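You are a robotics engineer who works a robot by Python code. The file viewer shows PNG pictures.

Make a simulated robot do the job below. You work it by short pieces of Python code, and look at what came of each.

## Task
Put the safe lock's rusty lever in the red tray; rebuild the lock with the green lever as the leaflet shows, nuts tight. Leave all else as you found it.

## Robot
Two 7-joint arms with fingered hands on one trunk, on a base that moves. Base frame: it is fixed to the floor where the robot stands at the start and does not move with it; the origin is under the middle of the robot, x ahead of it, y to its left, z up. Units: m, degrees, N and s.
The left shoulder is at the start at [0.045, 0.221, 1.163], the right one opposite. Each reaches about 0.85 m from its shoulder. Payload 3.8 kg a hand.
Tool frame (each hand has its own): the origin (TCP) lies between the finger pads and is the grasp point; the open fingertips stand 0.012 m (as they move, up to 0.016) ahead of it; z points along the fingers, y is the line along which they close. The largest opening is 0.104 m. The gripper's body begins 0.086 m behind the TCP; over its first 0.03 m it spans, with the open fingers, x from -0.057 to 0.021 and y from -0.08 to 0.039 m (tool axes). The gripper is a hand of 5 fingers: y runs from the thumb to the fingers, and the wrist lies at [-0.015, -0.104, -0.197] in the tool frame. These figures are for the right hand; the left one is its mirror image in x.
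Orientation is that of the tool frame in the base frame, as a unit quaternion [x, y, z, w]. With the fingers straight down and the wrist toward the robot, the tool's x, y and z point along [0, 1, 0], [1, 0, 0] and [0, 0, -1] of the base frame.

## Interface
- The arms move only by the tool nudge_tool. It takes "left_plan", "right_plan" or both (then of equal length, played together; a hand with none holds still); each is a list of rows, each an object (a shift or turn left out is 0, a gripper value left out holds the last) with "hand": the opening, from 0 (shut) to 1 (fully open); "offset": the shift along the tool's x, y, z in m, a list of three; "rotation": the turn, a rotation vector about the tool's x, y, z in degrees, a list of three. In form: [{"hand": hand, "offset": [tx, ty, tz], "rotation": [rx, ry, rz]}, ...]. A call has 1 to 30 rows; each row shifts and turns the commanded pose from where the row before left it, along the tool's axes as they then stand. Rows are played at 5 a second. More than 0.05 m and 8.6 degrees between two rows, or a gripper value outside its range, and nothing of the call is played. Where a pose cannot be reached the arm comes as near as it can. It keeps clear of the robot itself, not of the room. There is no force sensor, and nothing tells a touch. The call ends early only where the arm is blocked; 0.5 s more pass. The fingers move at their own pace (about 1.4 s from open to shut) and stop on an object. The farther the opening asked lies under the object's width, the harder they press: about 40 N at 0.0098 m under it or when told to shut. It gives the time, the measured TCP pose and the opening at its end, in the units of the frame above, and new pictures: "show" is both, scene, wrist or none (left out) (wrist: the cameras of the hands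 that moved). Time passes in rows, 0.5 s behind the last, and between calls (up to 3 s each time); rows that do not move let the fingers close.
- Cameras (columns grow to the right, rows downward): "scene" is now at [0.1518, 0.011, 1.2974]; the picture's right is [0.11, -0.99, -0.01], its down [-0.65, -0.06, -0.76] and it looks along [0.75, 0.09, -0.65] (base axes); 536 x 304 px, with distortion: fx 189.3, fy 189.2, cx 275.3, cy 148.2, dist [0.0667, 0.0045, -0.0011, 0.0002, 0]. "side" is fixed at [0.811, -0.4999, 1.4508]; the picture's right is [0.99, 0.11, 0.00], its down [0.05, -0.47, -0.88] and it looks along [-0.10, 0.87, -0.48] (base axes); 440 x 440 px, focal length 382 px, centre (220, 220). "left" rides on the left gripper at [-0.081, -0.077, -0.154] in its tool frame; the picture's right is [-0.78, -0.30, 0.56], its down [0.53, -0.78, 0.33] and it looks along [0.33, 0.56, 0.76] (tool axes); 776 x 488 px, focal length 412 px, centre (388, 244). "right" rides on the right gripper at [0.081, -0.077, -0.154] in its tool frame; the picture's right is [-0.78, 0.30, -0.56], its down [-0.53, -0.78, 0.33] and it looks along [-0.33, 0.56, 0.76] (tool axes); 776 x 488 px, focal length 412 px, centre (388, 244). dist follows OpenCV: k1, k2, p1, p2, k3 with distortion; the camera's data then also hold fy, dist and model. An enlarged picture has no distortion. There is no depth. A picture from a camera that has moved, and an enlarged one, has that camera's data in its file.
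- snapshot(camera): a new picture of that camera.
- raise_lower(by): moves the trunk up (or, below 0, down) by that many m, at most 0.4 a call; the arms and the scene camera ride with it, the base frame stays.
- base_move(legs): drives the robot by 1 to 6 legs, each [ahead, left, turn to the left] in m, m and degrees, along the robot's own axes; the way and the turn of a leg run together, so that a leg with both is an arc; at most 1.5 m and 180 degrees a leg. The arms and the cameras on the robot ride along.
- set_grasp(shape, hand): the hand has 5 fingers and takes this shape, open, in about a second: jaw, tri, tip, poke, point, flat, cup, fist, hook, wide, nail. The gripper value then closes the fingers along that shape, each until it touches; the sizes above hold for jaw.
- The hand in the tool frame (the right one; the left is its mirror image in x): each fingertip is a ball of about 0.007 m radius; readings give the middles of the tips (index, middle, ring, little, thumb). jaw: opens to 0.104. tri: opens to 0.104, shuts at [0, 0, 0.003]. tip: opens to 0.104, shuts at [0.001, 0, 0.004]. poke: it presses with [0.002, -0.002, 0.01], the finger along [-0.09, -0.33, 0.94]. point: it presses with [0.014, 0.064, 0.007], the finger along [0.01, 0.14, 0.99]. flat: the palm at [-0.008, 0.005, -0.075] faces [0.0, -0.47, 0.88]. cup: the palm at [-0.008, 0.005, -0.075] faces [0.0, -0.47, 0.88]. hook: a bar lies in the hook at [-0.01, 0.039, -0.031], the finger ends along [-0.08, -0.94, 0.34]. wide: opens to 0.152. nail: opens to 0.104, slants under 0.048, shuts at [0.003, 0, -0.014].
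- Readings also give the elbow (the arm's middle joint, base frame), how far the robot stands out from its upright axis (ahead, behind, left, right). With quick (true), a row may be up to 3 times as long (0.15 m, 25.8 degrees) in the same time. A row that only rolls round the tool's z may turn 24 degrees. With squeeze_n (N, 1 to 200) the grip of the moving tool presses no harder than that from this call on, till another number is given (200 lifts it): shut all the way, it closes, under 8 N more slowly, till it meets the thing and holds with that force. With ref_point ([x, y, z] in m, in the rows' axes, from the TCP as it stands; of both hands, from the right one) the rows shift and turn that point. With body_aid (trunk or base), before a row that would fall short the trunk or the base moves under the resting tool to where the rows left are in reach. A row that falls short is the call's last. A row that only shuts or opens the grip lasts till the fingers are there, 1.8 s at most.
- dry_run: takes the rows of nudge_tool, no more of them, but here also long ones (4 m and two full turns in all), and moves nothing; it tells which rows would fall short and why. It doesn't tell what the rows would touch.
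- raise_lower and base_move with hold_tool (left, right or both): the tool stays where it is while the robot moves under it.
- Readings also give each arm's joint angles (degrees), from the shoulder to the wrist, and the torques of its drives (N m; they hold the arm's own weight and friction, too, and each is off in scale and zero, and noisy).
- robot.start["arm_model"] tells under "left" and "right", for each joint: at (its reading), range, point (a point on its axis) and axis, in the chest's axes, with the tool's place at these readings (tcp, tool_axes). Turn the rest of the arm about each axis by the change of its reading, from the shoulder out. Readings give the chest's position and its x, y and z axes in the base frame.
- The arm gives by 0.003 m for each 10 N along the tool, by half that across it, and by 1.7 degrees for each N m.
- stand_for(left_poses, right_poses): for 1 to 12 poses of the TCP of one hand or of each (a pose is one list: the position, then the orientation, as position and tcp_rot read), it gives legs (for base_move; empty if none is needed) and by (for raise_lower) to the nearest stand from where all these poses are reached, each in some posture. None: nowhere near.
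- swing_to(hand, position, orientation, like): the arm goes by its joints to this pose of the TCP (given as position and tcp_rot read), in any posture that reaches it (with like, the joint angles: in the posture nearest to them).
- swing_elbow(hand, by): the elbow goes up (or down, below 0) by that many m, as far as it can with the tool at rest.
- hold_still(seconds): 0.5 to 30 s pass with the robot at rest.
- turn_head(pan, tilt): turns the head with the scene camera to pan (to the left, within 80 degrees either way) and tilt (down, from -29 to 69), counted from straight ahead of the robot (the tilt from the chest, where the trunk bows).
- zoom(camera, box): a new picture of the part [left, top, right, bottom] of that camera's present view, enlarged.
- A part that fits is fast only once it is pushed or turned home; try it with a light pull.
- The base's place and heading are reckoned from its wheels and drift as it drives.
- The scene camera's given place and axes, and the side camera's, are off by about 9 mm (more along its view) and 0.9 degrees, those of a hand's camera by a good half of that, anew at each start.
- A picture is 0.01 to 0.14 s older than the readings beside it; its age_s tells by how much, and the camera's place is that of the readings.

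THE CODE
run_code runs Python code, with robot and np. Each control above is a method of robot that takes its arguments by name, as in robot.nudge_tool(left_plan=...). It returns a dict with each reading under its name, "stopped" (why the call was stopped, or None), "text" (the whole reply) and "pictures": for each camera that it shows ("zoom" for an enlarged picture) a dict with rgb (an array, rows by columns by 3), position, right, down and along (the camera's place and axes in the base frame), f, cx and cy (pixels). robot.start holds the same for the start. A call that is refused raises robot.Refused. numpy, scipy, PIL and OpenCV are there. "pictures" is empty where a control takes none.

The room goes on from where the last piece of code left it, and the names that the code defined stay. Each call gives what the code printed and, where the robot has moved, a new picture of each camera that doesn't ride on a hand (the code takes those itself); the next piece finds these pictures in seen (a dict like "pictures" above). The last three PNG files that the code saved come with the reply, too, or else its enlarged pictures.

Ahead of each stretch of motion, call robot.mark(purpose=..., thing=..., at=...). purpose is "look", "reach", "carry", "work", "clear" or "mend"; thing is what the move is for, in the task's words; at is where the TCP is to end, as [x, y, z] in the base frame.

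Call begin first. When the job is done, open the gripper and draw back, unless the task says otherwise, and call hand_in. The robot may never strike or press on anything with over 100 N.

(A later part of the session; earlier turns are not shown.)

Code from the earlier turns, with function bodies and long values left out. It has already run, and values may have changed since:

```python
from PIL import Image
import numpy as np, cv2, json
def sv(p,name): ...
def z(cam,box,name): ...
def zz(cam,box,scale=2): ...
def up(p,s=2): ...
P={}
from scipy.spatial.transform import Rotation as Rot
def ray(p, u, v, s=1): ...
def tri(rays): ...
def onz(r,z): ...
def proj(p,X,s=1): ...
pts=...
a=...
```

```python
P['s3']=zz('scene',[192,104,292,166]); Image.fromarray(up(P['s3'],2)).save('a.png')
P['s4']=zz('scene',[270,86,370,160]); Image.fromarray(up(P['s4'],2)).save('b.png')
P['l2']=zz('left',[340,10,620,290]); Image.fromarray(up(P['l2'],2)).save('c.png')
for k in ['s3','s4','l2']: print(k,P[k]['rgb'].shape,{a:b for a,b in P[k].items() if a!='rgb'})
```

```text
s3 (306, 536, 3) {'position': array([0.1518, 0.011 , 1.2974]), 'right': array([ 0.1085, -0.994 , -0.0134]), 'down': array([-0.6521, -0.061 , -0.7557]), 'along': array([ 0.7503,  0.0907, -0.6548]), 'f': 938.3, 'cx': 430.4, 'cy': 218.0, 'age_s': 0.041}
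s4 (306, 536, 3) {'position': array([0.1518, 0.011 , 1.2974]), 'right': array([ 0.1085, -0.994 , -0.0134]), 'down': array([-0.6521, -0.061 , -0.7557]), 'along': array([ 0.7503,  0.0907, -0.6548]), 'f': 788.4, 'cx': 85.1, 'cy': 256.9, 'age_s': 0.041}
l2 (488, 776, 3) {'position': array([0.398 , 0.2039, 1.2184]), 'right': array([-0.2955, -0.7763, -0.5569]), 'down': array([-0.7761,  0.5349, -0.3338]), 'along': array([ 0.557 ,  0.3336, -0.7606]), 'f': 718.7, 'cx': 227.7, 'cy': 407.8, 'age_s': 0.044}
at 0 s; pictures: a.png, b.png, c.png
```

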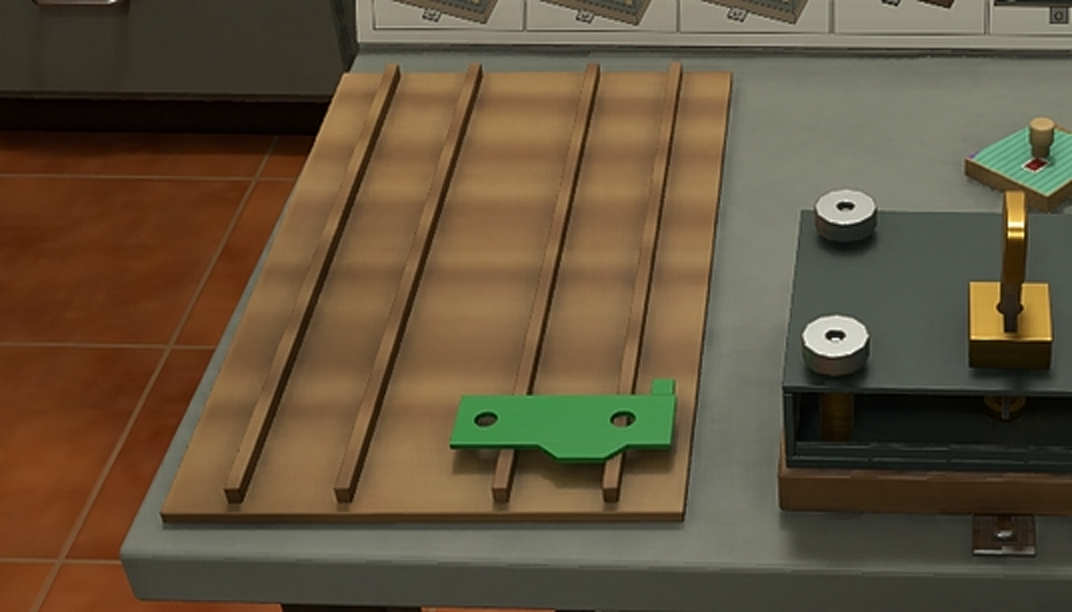

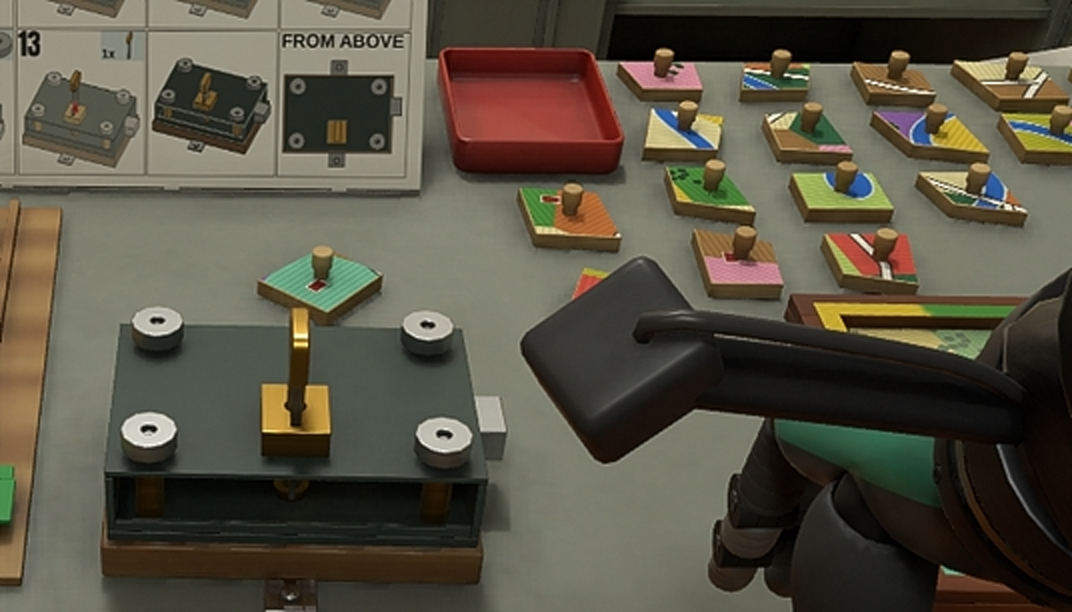

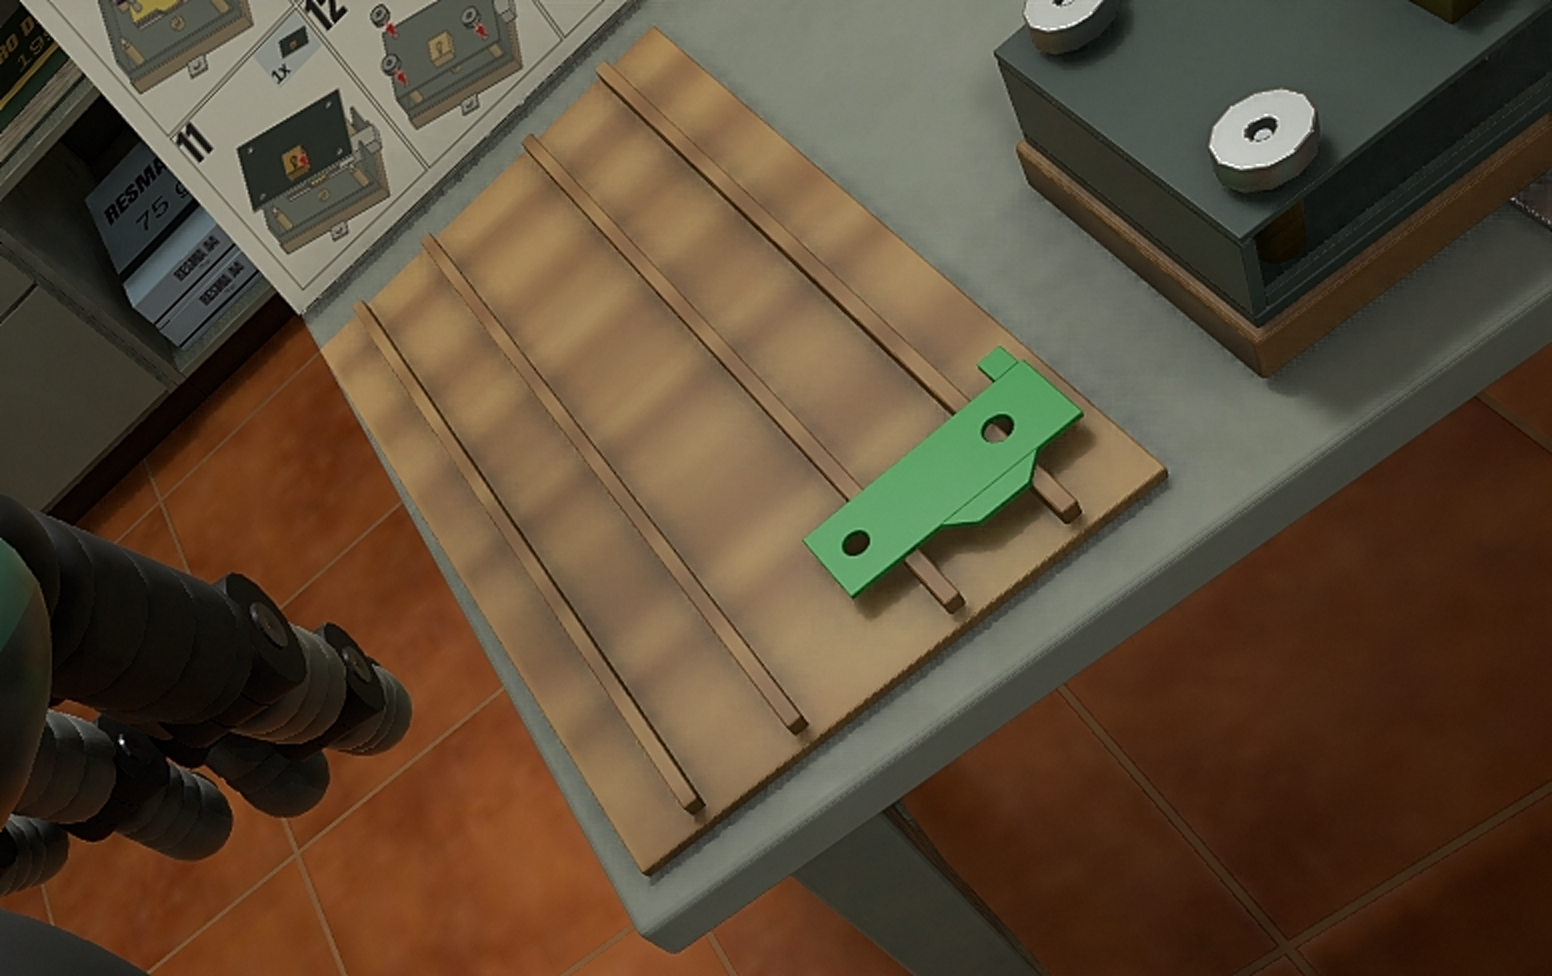

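```python
from scipy.optimize import least_squares
CAMOF={'s':'scene','d':'side','l':'left','r':'right'}
COR={c:np.zeros(6) for c in ['scene','side','left','right']}
def campose(p,cor):
    R=np.column_stack([p['right'],p['down'],p['along']]).astype(float)
    U,_,Vt=np.linalg.svd(R); R=U@Vt
    o=np.array(p['position'],float)+R@cor[:3]
    return o,R@Rot.from_rotvec(cor[3:]).as_matrix()
def cam(k): return CAMOF[k[0]]
def ray(k,u,v,s=1,cor=None):
    p=P[k]; o,R=campose(p,COR[cam(k)] if cor is None else cor)
    d=R@np.array([((u+.5)/s-p['cx'])/p['f'],((v+.5)/s-p['cy'])/p['f'],1]); return o,d/np.linalg.norm(d)
def proj(k,X,s=1,cor=None):
    p=P[k]; o,R=campose(p,COR[cam(k)] if cor is None else cor)
    d=(np.asarray(X,float)-o)@R
    return np.stack([(p['cx']+p['f']*d[...,0]/d[...,2])*s-.5,(p['cy']+p['f']*d[...,1]/d[...,2])*s-.5],-1)
OBS=[]
def add(k,s,d,sig=1.5):
    for n,(u,v) in d.items(): OBS.append((n,k,u,v,s,sig))
add('s1',2,{k:v[0] for k,v in pts.items()}); add('d1',2.5,{k:v[1] for k,v in pts.items()})
add('s1',2,{'covNL':(247,367),'baseNLb':(244,513),'gR':(56,405),'knob':(555,54),'escNL':(468,308),'boltTF':(807,261),'brNR':(547,567),'brNL':(473,566)})
add('d1',2.5,{'gR':(501,37),'escNL':(331,307),'boltTF':(665,960),'brNR':(148,662),'brNL':(166,564)})
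add('l1',1.5,{'nFL':(388,36),'nNL':(620,194),'covFL':(302,103),'covNL':(596,327),'baseNLb':(624,491),'screwN':(1005,258),'gR':(306,552),'gL':(137,689),'escNL':(849,21),'bdNR':(508,603),'brNL':(988,325),'brNR':(1090,253)})
add('r1',1.5,{'nNR':(867,249),'nFR':(981,38),'covNR':(894,388),'covFR':(1036,98),'escNR':(650,87),'screwN':(421,353),'baseNRb':(786,559),'boltTN':(991,331),'boltTF':(1022,266),'baseNLb':(38,65),'brNL':(344,359),'brNR':(447,425)})
add('d2',2.5,{'gL':(203,258),'gR':(194,359),'bdFR':(1007,441),'bdNL':(122,88),'bdFL':(902,92),'knob':(845,773)})
add('s3',2,{'gL':(485,419),'gR':(623,418),'bdNR':(684,513),'bdNL':(161,513),'bdFR':(732,72),'bdFL':(343,73)})
add('l2',2,{'gL':(856,542),'gR':(997,428),'bdNR':(1167,470),'bdNL':(646,870),'bdFR':(654,27),'bdFL':(321,347)})
ZG=[['nNL','nFL','nNR','nFR'],['covNR','covFR','covFL','covNL'],['bdNR','bdNL','bdFR','bdFL'],['baseNRb','baseNLb'],['gL','gR']]
def BA(OBS,ZG,verbose=True):
    names=sorted({o[0] for o in OBS if sum(1 for q in OBS if q[0]==o[0])>1})
    ob=[o for o in OBS if o[0] in names]
    X0=np.array([tri([ray(k,u,v,s) for n,k,u,v,s,_ in ob if n==m])[0] for m in names])
    cams=list(COR)
    sg={'scene':[.005,.005,.008,.009,.009,.009],'side':[.005,.005,.008,.009,.009,.009],'left':[.003,.003,.004,.005,.005,.005],'right':[.003,.003,.004,.005,.005,.005]}
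    def f(x):
        c={n:x[6*i:6*i+6] for i,n in enumerate(cams)}; X=dict(zip(names,x[6*len(cams):].reshape(-1,3)))
        r=[(proj(k,X[n],s,c[cam(k)])-[u,v])/sig for n,k,u,v,s,sig in ob]
        r+=[c[n]/sg[n] for n in cams]
        for g in ZG:
            zs=np.array([X[n][2] for n in g if n in X]); r.append((zs-zs.mean())/0.0002)
        return np.concatenate(r)
    s=least_squares(f,np.concatenate([COR[n] for n in cams]+[X0.ravel()]),loss='soft_l1',x_scale=0.001)
    for i,n in enumerate(cams): COR[n]=s.x[6*i:6*i+6]
    X=dict(zip(names,s.x[6*len(cams):].reshape(-1,3)))
    if verbose:
        for n in cams: print(n,COR[n][:3]*1000,np.degrees(COR[n][3:]))
        for n in names: print(n,X[n],[ (k,np.round(proj(k,X[n],s_)-[u,v],1).tolist()) for m,k,u,v,s_,_ in ob if m==n])
    return X
X=BA(OBS,ZG)
```

```text
scene [ 7.1908  8.001  -4.5486] [ 0.0033  0.1333 -0.2612]
side [-0.8697 -5.0223  6.5364] [ 0.2833 -0.3214 -0.0507]
left [-0.9753  1.4891  2.1745] [-0.4145  0.2927  0.1477]
right [ 2.7949 -1.0199  1.7462] [-0.0597 -0.0504  0.4297]
baseNLb [0.6574 0.0943 0.8066] [('s1', [0.4, 0.1]), ('l1', [0.5, 1.0]), ('r1', [0.4, -1.0])]
baseNRb [ 0.6696 -0.0743  0.8066] [('s1', [-0.9, -0.3]), ('d1', [-0.2, 0.6]), ('r1', [-0.1, -0.1])]
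bdFL [0.9535 0.3612 0.8102] [('d2', [0.3, -0.9]), ('s3', [0.9, -0.8]), ('l2', [0.8, 1.5])]
bdFR [0.972  0.1648 0.8102] [('d2', [0.1, 0.4]), ('s3', [-1.6, 0.5]), ('l2', [0.2, -0.5])]
bdNL [0.6278 0.3261 0.8102] [('d2', [-0.8, 0.3]), ('s3', [0.3, 0.3]), ('l2', [-1.0, -0.3])]
bdNR [0.6471 0.1302 0.8102] [('l1', [0.0, -1.1]), ('s3', [-2.3, 1.4]), ('l2', [0.1, -0.2])]
boltTF [ 0.7545 -0.0818  0.8483] [('s1', [-1.4, -1.6]), ('d1', [-1.1, 2.7]), ('r1', [-0.3, -2.0])]
boltTN [ 0.7271 -0.0837  0.8486] [('s1', [0.5, 1.3]), ('d1', [0.4, -0.5]), ('r1', [0.3, 0.1])]
brNL [0.6405 0.0201 0.8075] [('s1', [0.2, -1.4]), ('d1', [0.6, 0.3]), ('l1', [1.1, 0.5]), ('r1', [-0.8, -0.3])]
brNR [ 0.6422 -0.0025  0.8073] [('s1', [-0.5, -0.7]), ('d1', [-0.2, -0.2]), ('l1', [-0.3, 0.1]), ('r1', [0.4, 0.9])]
covFL [0.7726 0.1    0.8651] [('s1', [0.6, -0.5]), ('d1', [-0.4, 0.3]), ('l1', [-0.7, 0.2])]
covFR [ 0.7837 -0.0635  0.8651] [('s1', [0.1, -0.4]), ('d1', [0.4, -0.7]), ('r1', [-0.1, 2.0])]
covNL [0.66   0.0917 0.8651] [('s1', [0.1, -0.3]), ('l1', [0.1, 0.2])]
covNR [ 0.6717 -0.0711  0.8651] [('s1', [0.5, 0.4]), ('d1', [0.4, -0.7]), ('r1', [0.2, 0.4])]
escFR [ 0.7132 -0.0011  0.8797] [('s1', [-1.9, -2.3]), ('d1', [-0.5, 1.0])]
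escNL [0.6767 0.0252 0.8792] [('s1', [3.6, 1.5]), ('d1', [0.6, -1.3]), ('l1', [0.1, 0.2])]
escNR [ 0.6789 -0.0034  0.8796] [('s1', [0.9, 1.0]), ('d1', [0.2, -0.2]), ('r1', [-0.1, -0.4])]
gL [0.6808 0.2133 0.8218] [('l1', [-0.0, -0.3]), ('d2', [-0.1, -0.1]), ('s3', [0.1, -0.3]), ('l2', [0.0, 0.5])]
gR [0.6863 0.16   0.8218] [('s1', [0.3, 0.1]), ('d1', [-0.1, -0.6]), ('l1', [-0.3, -0.1]), ('d2', [0.5, 0.9]), ('s3', [-0.7, 0.5]), ('l2', [0.5, -0.2])]
knob [0.9034 0.0058 0.8312] [('s1', [0.3, 0.4]), ('d2', [0.2, -0.3])]
nFL [0.7591 0.0806 0.8777] [('s1', [-1.0, -0.0]), ('d1', [-0.2, 0.5]), ('l1', [-0.2, -0.4])]
nFR [ 0.7676 -0.0459  0.8777] [('s1', [0.8, 0.4]), ('d1', [0.2, -0.2]), ('r1', [-0.4, -0.0])]
nNL [0.6763 0.0744 0.8777] [('s1', [-0.4, 0.3]), ('d1', [-0.1, 0.6]), ('l1', [-0.2, -0.1])]
nNR [ 0.685  -0.0516  0.8776] [('s1', [0.4, -0.6]), ('d1', [-0.2, -0.3]), ('r1', [0.0, -0.1])]
screwN [0.6511 0.0095 0.8109] [('s1', [-0.1, 0.6]), ('d1', [-0.0, -0.5]), ('l1', [-0.4, -0.3]), ('r1', [0.3, 0.5])]
at 0 s; pictures: none, as the robot has not moved
```

```python
zt=0.806
for n,(k,u,v,s,zz_) in {'trayNLb':('s2',135,233,2,zt),'trayNRb':('s2',303,235,2,zt),'trayNLt':('s2',130,200,2,zt+.028),'trayNRt':('s2',311,203,2,zt+.028),'trayFLt':('s2',113,102,2,zt+.028),'trayFRt':('s2',277,103,2,zt+.028),
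 'leafR':('s4',420,194,2,zt),'leafL':('s3',357,52,2,zt),'tabNL':('s3',120,555,2,zt),'frameFL':('s4',790,297,2,zt+.02),'redpiece':('s4',583,270,2,zt+.01),'piece2':('s4',530,245,2,zt),
 'gNL':('s3',450,446,2,.8218),'gFL':('s3',461,396,2,.8218),'gNR':('s3',672,445,2,.8218),'gFR':('s3',675,395,2,.8218),'gTab':('s3',675,380,2,.8218),'gTabL':('s3',653,380,2,.8218),'gB1':('s3',540,446,2,.8218),'gB2':('s3',559,459,2,.8218),'gB3':('s3',614,459,2,.8218),'gB4':('s3',635,446,2,.8218),
 'r1N':('s3',611,489,2,.8185),'r2N':('s3',501,489,2,.8185),'r3N':('s3',343,489,2,.8185),'r4N':('s3',234,489,2,.8185),'r1F':('s3',676,63,2,.8185),'r4F':('s3',394,64,2,.8185),
 'pieceN':('d2',718,818,2.5,zt+.01),'pieceL':('d2',812,713,2.5,zt+.01),'pieceF':('d2',949,825,2.5,zt+.01),'pieceR':('d2',865,920,2.5,zt+.01),'brF':('d2',499,720,2.5,zt),
 'nutA':('d1',693,680,2.5,.8777),'nutB':('d1',834,680,2.5,.8777)}.items():
    print(n,onz(ray(k,u,v,s),zz_))
for n,(u,v) in {'redpieceN':(437,88),'frameN':(467,165),'framebr':(457,155),'frameF':(482,101)}.items():
    P['r0']=P['right0']; print(n,onz(ray('r0',u,v,1),zt))
print('keytop',tri([ray('s1',523,150,2),ray('d1',412,193,2.5)]))
print('keyhole',tri([ray('s1',517,272,2),ray('d1',421,364,2.5)]))
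for uv in [(327,225),(498,235),(410,305),(412,206)]:
    o,d=ray('d1',*uv,2.5); t=(0.009-o[1])/d[1]; print(o+d*t)
AM=robot.start['arm_model']
def fk(h,q):
    m=AM[h]; R=np.eye(3); t=np.zeros(3); pts_=[]
    for i in range(7):
        a=np.array(m['axis'][i]); a/=np.linalg.norm(a); p=np.array(m['point'][i])
        pts_.append(R@p+t)
        Ri=Rot.from_rotvec(a*np.radians(q[i]-m['at'][i])).as_matrix()
        t=R@(p-Ri@p)+t; R=R@Ri
    return R@np.array(m['tcp'])+t, R@np.array(m['tool_axes']).T, pts_
st=robot.start
for h in ['left','right']:
    p,R,_=fk(h,st[h+'_joint angles']); C=np.array(st['chest axes']).T
    print(C@p+st['chest position'],st[h+'_position']); print(C@R)
```

```text
trayNLb [ 1.048  -0.0754  0.806 ]
trayNRb [ 1.0549 -0.1739  0.806 ]
trayNLt [ 1.0349 -0.0691  0.834 ]
trayNRt [ 1.0409 -0.1721  0.834 ]
trayFLt [ 1.1656 -0.0617  0.834 ]
trayFRt [ 1.1736 -0.1649  0.834 ]
leafR [ 1.0174 -0.0515  0.806 ]
leafL [0.9814 0.364  0.806 ]
tabNL [0.6086 0.3354 0.806 ]
frameFL [ 0.8898 -0.245   0.826 ]
redpiece [ 0.9227 -0.1404  0.816 ]
piece2 [ 0.9636 -0.115   0.806 ]
gNL [0.6637 0.2225 0.8218]
gFL [0.6934 0.2264 0.8218]
gNR [0.6728 0.1378 0.8218]
gFR [0.7025 0.1422 0.8218]
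gTab [0.7117 0.1439 0.8218]
gTabL [0.7108 0.1527 0.8218]
gB1 [0.6672 0.1881 0.8218]
gB2 [0.6605 0.1791 0.8218]
gB3 [0.6626 0.1583 0.8218]
gB4 [0.6708 0.1518 0.8218]
r1N [0.6495 0.157  0.8185]
r2N [0.6453 0.1981 0.8185]
r3N [0.6393 0.2574 0.8185]
r4N [0.6352 0.2984 0.8185]
r1F [0.9645 0.1908 0.8185]
r4F [0.95   0.3324 0.8185]
pieceN [ 0.8677 -0.0019  0.816 ]
pieceL [0.8971 0.0383 0.816 ]
pieceF [0.9346 0.0035 0.816 ]
pieceR [ 0.9079 -0.0301  0.816 ]
brF [0.802 0.033 0.806]
nutA [ 0.7556 -0.0487  0.8777]
nutB [ 0.78   -0.0459  0.8777]
redpieceN [ 0.8673 -0.1832  0.806 ]
frameN [ 0.7821 -0.2618  0.806 ]
framebr [ 0.7847 -0.2431  0.806 ]
frameF [ 0.9189 -0.2576  0.806 ]
keytop (array([0.6965, 0.0126, 0.9242]), [0.00011732938725051879, 0.00011732938725057609])
keyhole (array([0.6965, 0.0126, 0.8796]), [0.00013261025369965484, 0.00013261025369957046])
[0.681  0.009  0.9179]
[0.713  0.009  0.9191]
[0.6958 0.009  0.8991]
[0.6972 0.009  0.9246]
[0.4747 0.2855 1.0655] [0.4742, 0.2855, 1.0642]
[[-0.0006  0.9999  0.0018]
 [ 1.      0.0006  0.0001]
 [ 0.0001  0.0018 -0.9999]]
[ 0.4491 -0.135   0.969 ] [0.4483, -0.1355, 0.9694]
[[-0.0003  0.9999 -0.0003]
 [ 1.      0.0003 -0.0008]
 [-0.0008 -0.0003 -0.9999]]
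at 0 s; pictures: none, as the robot has not moved
```

```python
R0=np.array([[0,1,0],[1,0,0],[0,0,-1]],float).T
def Ry(yaw,pitch=0,roll=0):
    # yaw about base z; pitch>0 tilts fingers forward
    return Rot.from_euler('z',yaw,degrees=True).as_matrix()@Rot.from_euler('y',-pitch,degrees=True).as_matrix()@Rot.from_euler('x',roll,degrees=True).as_matrix()@R0
def pose(p,R): return [float(a) for a in list(p)+list(Rot.from_matrix(R).as_quat())]
def sf(**k):
    try:
        r=robot.stand_for(**k); print(r['text'])
    except Exception as e: print('ERR',e)
nuts=[X[n] for n in ['nNL','nFL','nNR','nFR']]
sf(left_poses=[pose(n,Ry(0)) for n in nuts])
sf(left_poses=[pose(n,Ry(y)) for n in nuts for y in (-110,-40,30)])
sf(left_poses=[pose([1.09,-.12,.83],Ry(0))])
sf(left_poses=[pose([1.09,-.12,.83],Ry(-20,30))])
sf(right_poses=[pose([1.09,-.12,.83],Ry(0))])
sf(right_poses=[pose([1.09,-.12,.83],Ry(0,30))])
sf(right_poses=[pose([1.09,-.12,.83],Ry(0,0))]+[pose(n,Ry(0)) for n in nuts])
sf(left_poses=[pose([1.09,-.12,.83],Ry(0,0))]+[pose(n,Ry(0)) for n in nuts])
```

```text
legs: [[0.15, 0.0, 0.0]]
by: -0.1
legs: [[0.3, -0.075, 0.0]]
by: 0.0
legs: [[0.45, -0.15, 0.0]]
by: -0.1
legs: [[0.3, -0.15, 0.0]]
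by: -0.2
legs: [[0.375, 0.0, 0.0]]
by: -0.2
legs: [[0.3, 0.0, 0.0]]
by: -0.2
legs: [[0.375, -0.15, 0.0], [0.0, 0.0, 15.0]]
by: -0.1
legs: [[0.375, -0.45, 0.0]]
by: -0.2
at 0 s; pictures: scene, side
```

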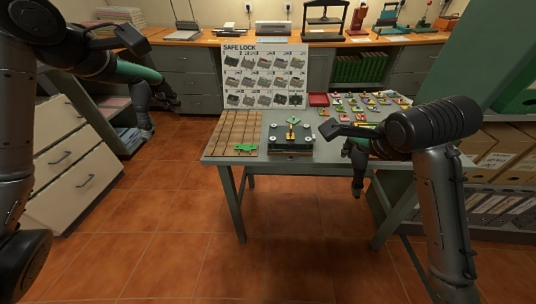

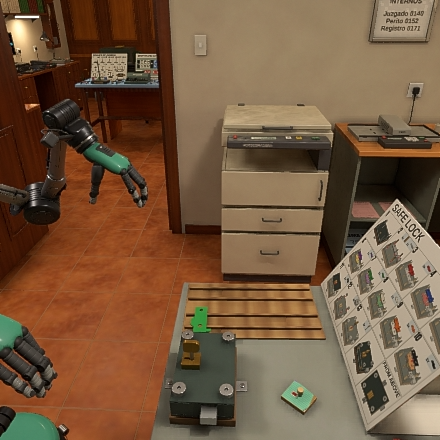

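```python
def ik(h,pt,Rt,q0,cpos,C,w0=0.02):
    m=AM[h]; lo=np.array(m['range'])[:,0]+2; hi=np.array(m['range'])[:,1]-2
    pc=C.T@(np.array(pt)-cpos); Rc=C.T@Rt
    q0=np.clip(q0,lo+.01,hi-.01)
    def f(q):
        p,R,_=fk(h,q)
        return np.concatenate([(p-pc)*1000,np.degrees(Rot.from_matrix(R@Rc.T).as_rotvec())*3,(q-q0)*w0])
    s=least_squares(f,q0,bounds=(lo,hi),max_nfev=40)
    r=f(s.x); return s.x,np.linalg.norm(r[:6])
C0=np.array(st['chest axes']).T
import time
t=time.time()
def yawrange(h,pt,cpos,C,y0):
    q,e=ik(h,pt,Ry(y0),np.array(st[h+'_joint angles']),cpos,C,0.002)
    if e>1: return None
    out=[]
    for sgn in (-1,1):
        qq=q.copy(); y=y0
        while abs(y-y0)<300:
            q2,e=ik(h,pt,Ry(y+sgn*10),qq,cpos,C)
            if e>1: break
            qq=q2; y+=sgn*10
        out.append(y)
    return out
for bx,by,bz in [(0.3,0,0),(0.3,0,0.1),(0.35,0,0.1),(0.35,-0.1,0.1),(0.35,-0.1,0.2),(0.3,-0.1,0.1)]:
    cpos=np.array(st['chest position'])+[bx,by,bz]
    print((bx,by,bz),[yawrange('left',n,cpos,C0,-40) for n in nuts],time.time()-t)
```

```text
(0.3, 0, 0) [[-250, 50], [-230, 60], [-250, 30], [-220, 110]] 12.83305549621582
(0.3, 0, 0.1) [[-250, 80], [-220, 80], [-240, 60], [-170, 60]] 26.9876549243927
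(0.35, 0, 0.1) [[-270, 80], [-240, 80], [-260, 60], [-230, 60]] 40.00256419181824
(0.35, -0.1, 0.1) [[-260, 90], [-230, 90], [-260, 70], [-240, 70]] 51.53640556335449
(0.35, -0.1, 0.2) [[-270, 120], [-220, 120], [-260, 100], [-230, 100]] 65.01366066932678
(0.3, -0.1, 0.1) [[-240, 90], [-220, 100], [-250, 70], [-220, 80]] 79.28473663330078
at 0 s; pictures: none, as the robot has not moved
```

```python
P['s5']=zz('scene',[200,130,536,304]); Image.fromarray(up(P['s5'],2.5)).save('a.png')
P['s6']=zz('scene',[300,0,536,150]); Image.fromarray(up(P['s6'],2)).save('b.png')
```

```text
at 0 s; pictures: a.png, b.png
```

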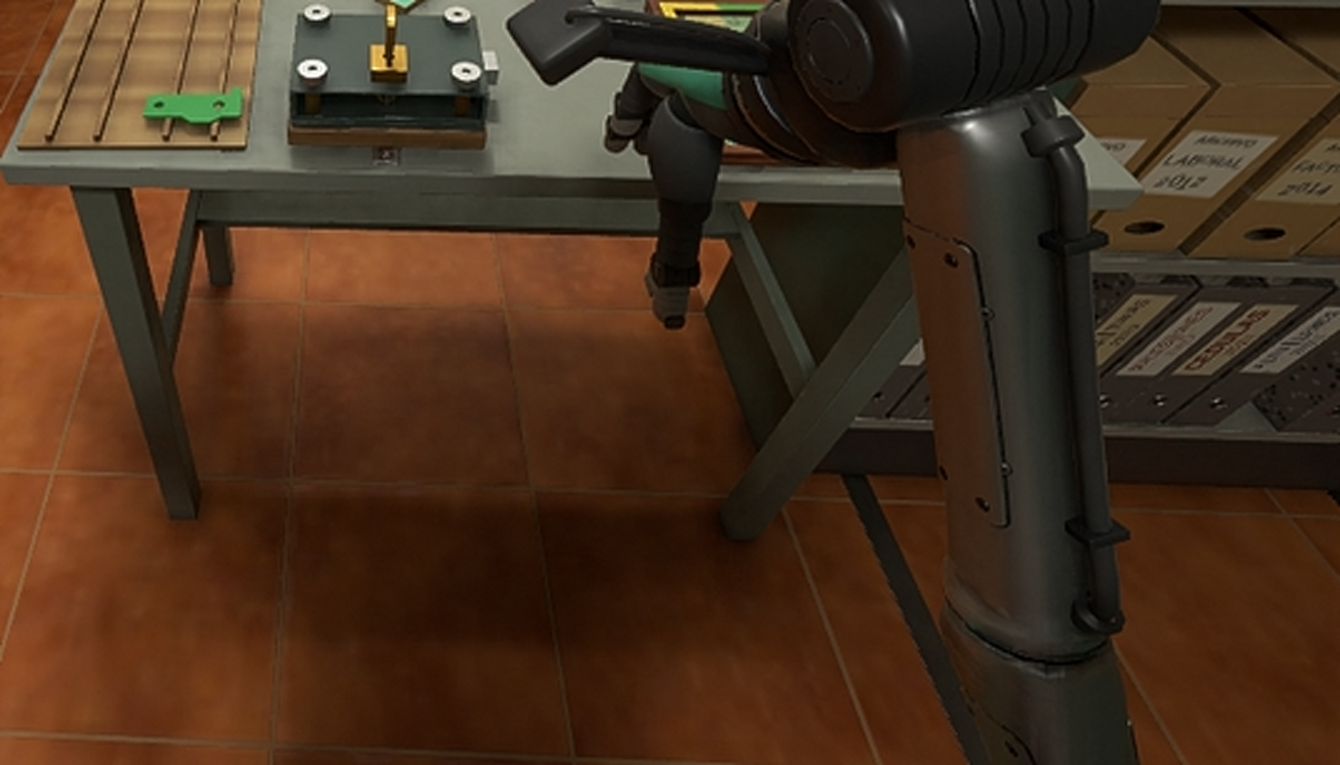

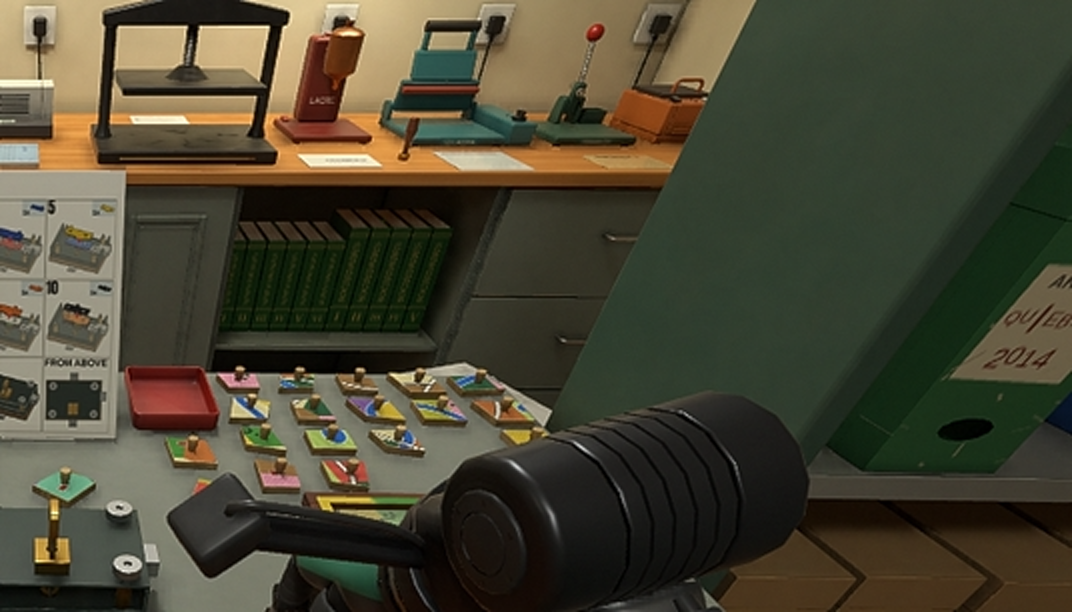

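```python
for n,(u,v,z_) in {'legL':(197,518,0),'legR':(727,538,0),'shelfN':(812,470,0),'shelfF':(706,305,0),'tabNR':(1143,190,zt),'cable1':(855,480,0),'cable2':(970,765,0)}.items():
    print(n,onz(ray('s5',u,v,2.5),z_))
print(onz(ray('s6',470,365,2),zt))
for u,v in [(126,171)]:
    o,d=ray('s6',u,v,2); 
    for t in np.arange(0.9,1.2,0.03): print(o+d*t)
p=robot.start['pictures']['side']; P['d0']=p
print('leaf top right?',tri([ray('s6',126,171,2),ray('d0',440,300,1)]))
P['s7']=a
print('leaf top left',tri([ray('s7',92,24,1),ray('d0',397,199,1)]))
```

```text
legL [0.6631 0.2652 0.    ]
legR [ 0.7189 -0.5319  0.    ]
shelfN [ 0.8401 -0.6926  0.    ]
shelfF [ 1.1477 -0.601   0.    ]
tabNR [ 0.674 -0.601  0.806]
cable1 [ 0.8306 -0.7543  0.    ]
cable2 [ 0.4715 -0.7622  0.    ]
[ 1.2761 -0.5445  0.806 ]
[ 1.0216 -0.0344  1.0985]
[ 1.0509 -0.0356  1.092 ]
[ 1.0801 -0.0369  1.0855]
[ 1.1094 -0.0381  1.079 ]
[ 1.1386 -0.0394  1.0725]
[ 1.1679 -0.0406  1.0659]
[ 1.1972 -0.0418  1.0594]
[ 1.2264 -0.0431  1.0529]
[ 1.2557 -0.0443  1.0464]
[ 1.2849 -0.0456  1.0398]
leaf top right? (array([ 1.0711, -0.0346,  1.0906]), [0.0035910746328566474, 0.0035910746328566825])
Traceback (most recent call last):
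  File "code12", line 11, in <module>
    print('leaf top left',tri([ray('s7',92,24,1),ray('d0',397,199,1)]))
                               ~~~^^^^^^^^^^^^^^
  File "code7", line 12, in ray
    p=P[k]; o,R=campose(p,COR[cam(k)] if cor is None else cor)
                ~~~~~~~^^^^^^^^^^^^^^^^^^^^^^^^^^^^^^^^^^^^^^^
  File "code7", line 6, in campose
    R=np.column_stack([p['right'],p['down'],p['along']]).astype(float)
                       ~^^^^^^^^^
TypeError: tuple indices must be integers or slices, not str
at 0 s; pictures: none, as the robot has not moved
```

```python
robot.mark(purpose='reach',thing='safe lock',at=[0.78,-0.235,0.97])
r=robot.base_move(legs=[[0.33,-0.10,0]]); print(r['text']); S=r
```

```text
time: 3.2
left_position: [0.7982, 0.1852, 1.0654]
left_tcp_rot: [0.709, 0.705, 0.001, 0.0]
left_gripper_width: 0.1038
left_shape: jaw
left_fingertips: [[-0.0052, 0.0583, 0.003], [0.011, 0.0591, 0.0041], [0.0278, 0.0602, -0.0003], [0.0429, 0.0575, -0.0192], [-0.0003, -0.0594, 0.0024]]
left_joint angles: [43.3, 36.9, -0.7, 123.2, 41.4, -114.9, 21.8]
left_joint torques: [11.62, 4.57, 5.27, 2.74, -0.32, 0.76, 0.18]
left_elbow: [0.5362, 0.2957, 0.9938]
right_position: [0.7708, -0.2362, 0.9695]
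right_tcp_rot: [0.708, 0.706, 0.0, 0.0]
right_gripper_width: 0.1037
right_shape: jaw
right_fingertips: [[0.0062, 0.0576, 0.0026], [-0.0107, 0.0595, 0.0045], [-0.0281, 0.0585, 0.0001], [-0.0428, 0.0571, -0.0187], [-0.0005, -0.0586, 0.0018]]
right_joint angles: [28.2, 8.1, -17.0, 132.2, 3.2, -114.6, 19.9]
right_joint torques: [7.5, 0.01, 3.52, 5.51, -0.6, 1.28, 0.15]
right_elbow: [0.4994, -0.3537, 0.9029]
trunk travel left (down, up): [-0.24, 0.216]
robot x, y, heading: [0.3229, -0.1016, -0.3]
stands out: [0.55, 0.365, 0.471, 0.334]
chest position: [0.329, -0.0993, 1.1683]
chest axes: [[0.9925, -0.0035, -0.1225], [0.0035, 1.0, -0.0006], [0.1225, 0.0001, 0.9925]]
head pan, tilt: [6.3, 33.8]
at 3 s; pictures: scene, side
```

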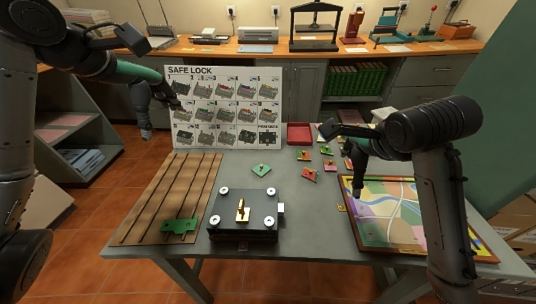

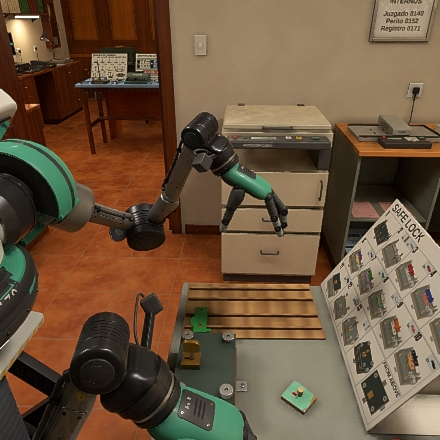

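```python
P['s10']=zz('scene',[200,180,292,256]); Image.fromarray(up(P['s10'],2.5)).save('a.png')
r=robot.snapshot(camera='left'); P['l10']=r['pictures']['left']; 
r=robot.snapshot(camera='right'); P['r10']=r['pictures']['right']
Image.fromarray(np.vstack([P['l10']['rgb'],P['r10']['rgb']])).save('b.png')
P['s11']=zz('scene',[110,112,350,256]); Image.fromarray(up(P['s11'],2.5)).save('c.png')
```

```text
at 3 s; pictures: a.png, b.png, c.png
```

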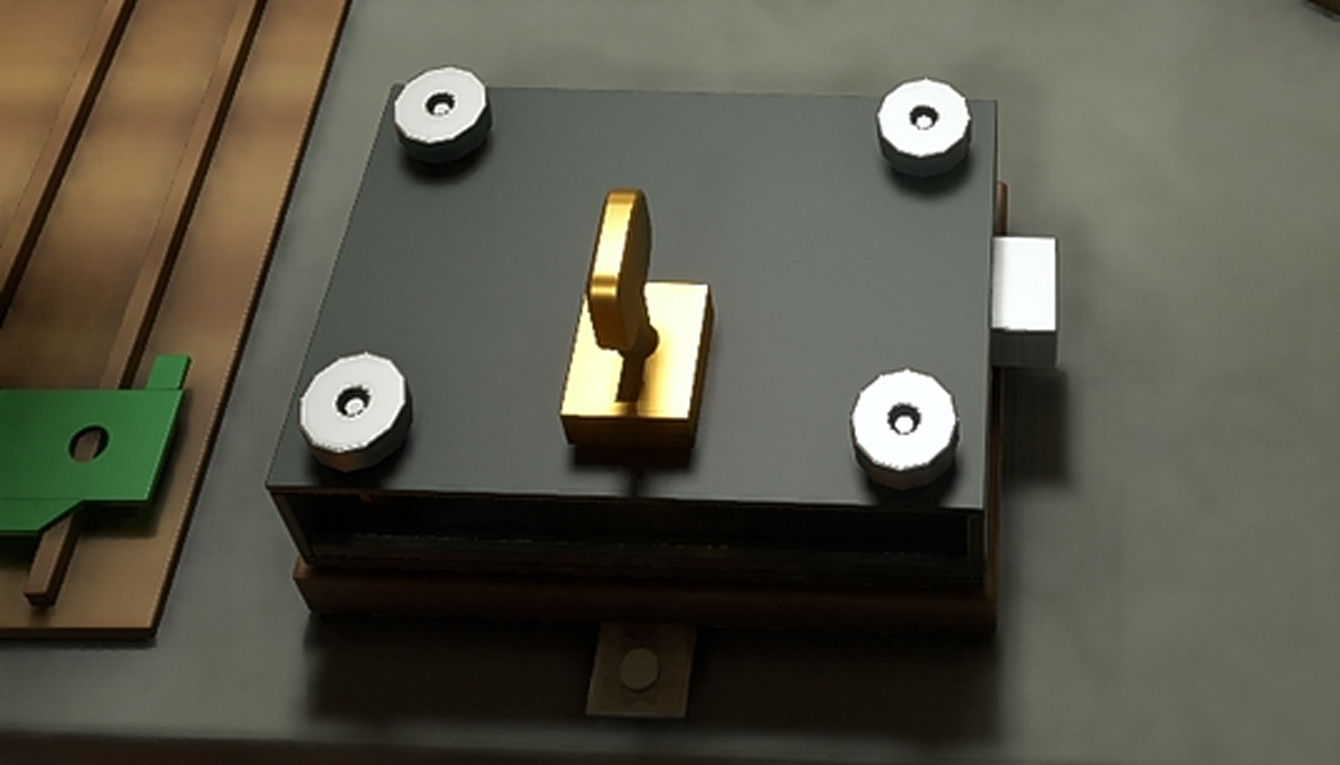

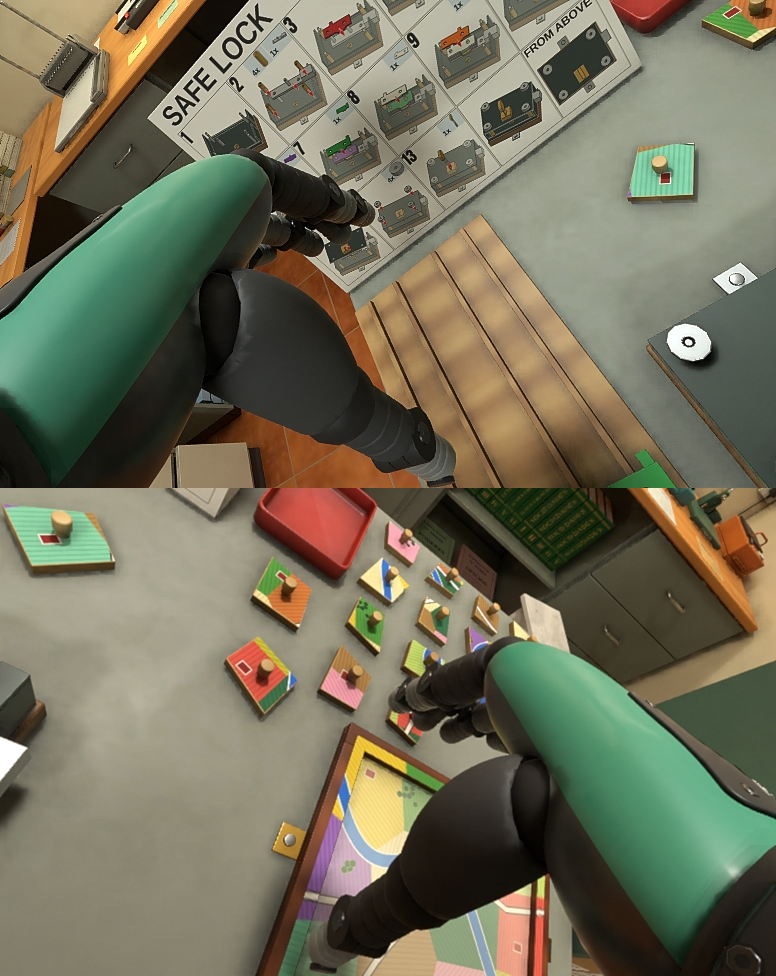

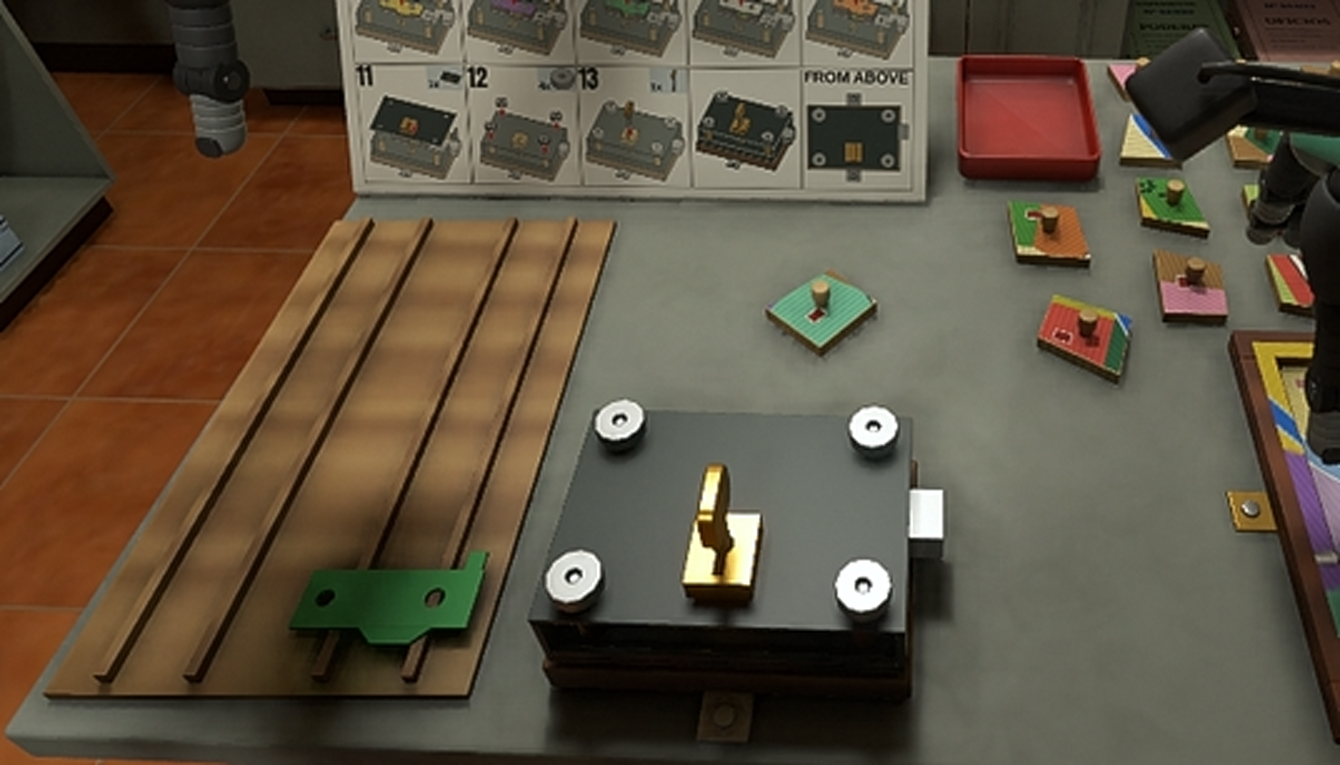

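```python
def tcp(S,h): return np.array(S[h+'_position'],float),Rot.from_quat(S[h+'_tcp_rot']).as_matrix()
def tips(S,h):
    p,R=tcp(S,h); return np.array(S[h+'_fingertips'])@R.T+p
NP=[100]
def base_view(c):
    r=robot.snapshot(camera=c); p=r['pictures'][c]; NP[0]+=1; k={'scene':'s','side':'d','left':'l','right':'r'}[c]+str(NP[0]); P[k]=p; return k
def rawpix(k,Xw):
    p=P[k]; o,R=campose(p,COR[cam(k)]); d=(np.asarray(Xw,float)-o)@R; x,y=d[0]/d[2],d[1]/d[2]
    if cam(k)=='scene':
        r2=x*x+y*y; f=1+.0667*r2+.0045*r2*r2; x,y=x*f,y*f
    return p['cx']+p['f']*x,p['cy']+p['f']*y,d[2]
def zat(c,Xw,half,bk=None):
    # enlarged picture round a world point; half = half height in m
    bk=bk or base_view(c); u,v,dz=rawpix(bk,Xw); p=P[bk]; H,W=p['rgb'].shape[:2]
    hp=min(half*p['f']/dz,H/2); wp=hp
    u=np.clip(u,wp,W-wp); v=np.clip(v,hp,H-hp)
    box=[int(round(a)) for a in (u-wp,v-hp,u+wp,v+hp)]
    NP[0]+=1; k=bk[0]+str(NP[0]); P[k]=zz(c,box); return k
def circ(im,k,Xw,r,s,col=(255,0,0)):
    o,R=campose(P[k],COR[cam(k)]); d=np.asarray(Xw)-o; d/=np.linalg.norm(d)
    a=np.cross(d,[0.1,0.2,1]);a/=np.linalg.norm(a);b=np.cross(d,a); t=np.linspace(0,2*np.pi,40)[:,None]
    poly(im,k,Xw+r*(a*np.cos(t)+b*np.sin(t)),s,col)
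def poly(im,k,Xs,s,col=(255,0,0),closed=True):
    uv=proj(k,np.array(Xs),s); cv2.polylines(im,[np.round(uv*16).astype(np.int32)],closed,col,1,cv2.LINE_AA,4)
def cross(im,k,Xw,s,col=(255,0,0),n=6):
    u,v=np.round(proj(k,Xw,s)*16).astype(int); n*=16
    cv2.line(im,(u-n,v),(u+n,v),col,1,cv2.LINE_AA,4); cv2.line(im,(u,v-n),(u,v+n),col,1,cv2.LINE_AA,4)
def tile(k,Xc,size=440,draw=None,s=None):
    # square tile centred on world point; returns image; stores a picture record so that tile pixels can be used directly
    p=P[k]; H,W=p['rgb'].shape[:2]; s=s or size/H
    im=cv2.resize(np.asarray(p['rgb']).astype(np.uint8),None,fx=s,fy=s,interpolation=cv2.INTER_CUBIC)
    x0=int((im.shape[1]-size)/2); y0=int((im.shape[0]-size)/2); im=np.ascontiguousarray(im[y0:y0+size,x0:x0+size])
    q=dict(p); q['rgb']=im; q['f']=p['f']*s; q['cx']=p['cx']*s-x0; q['cy']=p['cy']*s-y0; P[k]=q
    return im.copy()
def mont(ims,cols,name):
    while len(ims)%cols: ims=ims+[np.zeros_like(ims[0])]
    Image.fromarray(np.vstack([np.hstack(ims[i:i+cols]) for i in range(0,len(ims),cols)])).save(name)
def lab(im,t): cv2.putText(im,t,(4,16),cv2.FONT_HERSHEY_SIMPLEX,.55,(255,255,0),1,cv2.LINE_AA); return im
ims=[];KS=[]
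for c,h,i in [('scene','left',4),('side','left',4),('left','left',4),('scene','left',0),('side','left',0),('left','left',0),('scene','right',4),('right','right',4),('right','right',0)]:
    T=tips(S,h)[i]; k=zat(c,T,0.03); im=tile(k,T,400); circ(im,k,T,.007,1); ims.append(lab(im,f'{k} {h} {i}')); KS.append(k)
mont(ims,3,'a.png')
P['l11']=zz('left',[600,130,776,400]); Image.fromarray(up(P['l11'],2)).save('b.png')
P['r11']=zz('right',[0,0,330,300]); Image.fromarray(up(P['r11'],2)).save('c.png')
```

```text
at 3 s; pictures: a.png, b.png, c.png
```

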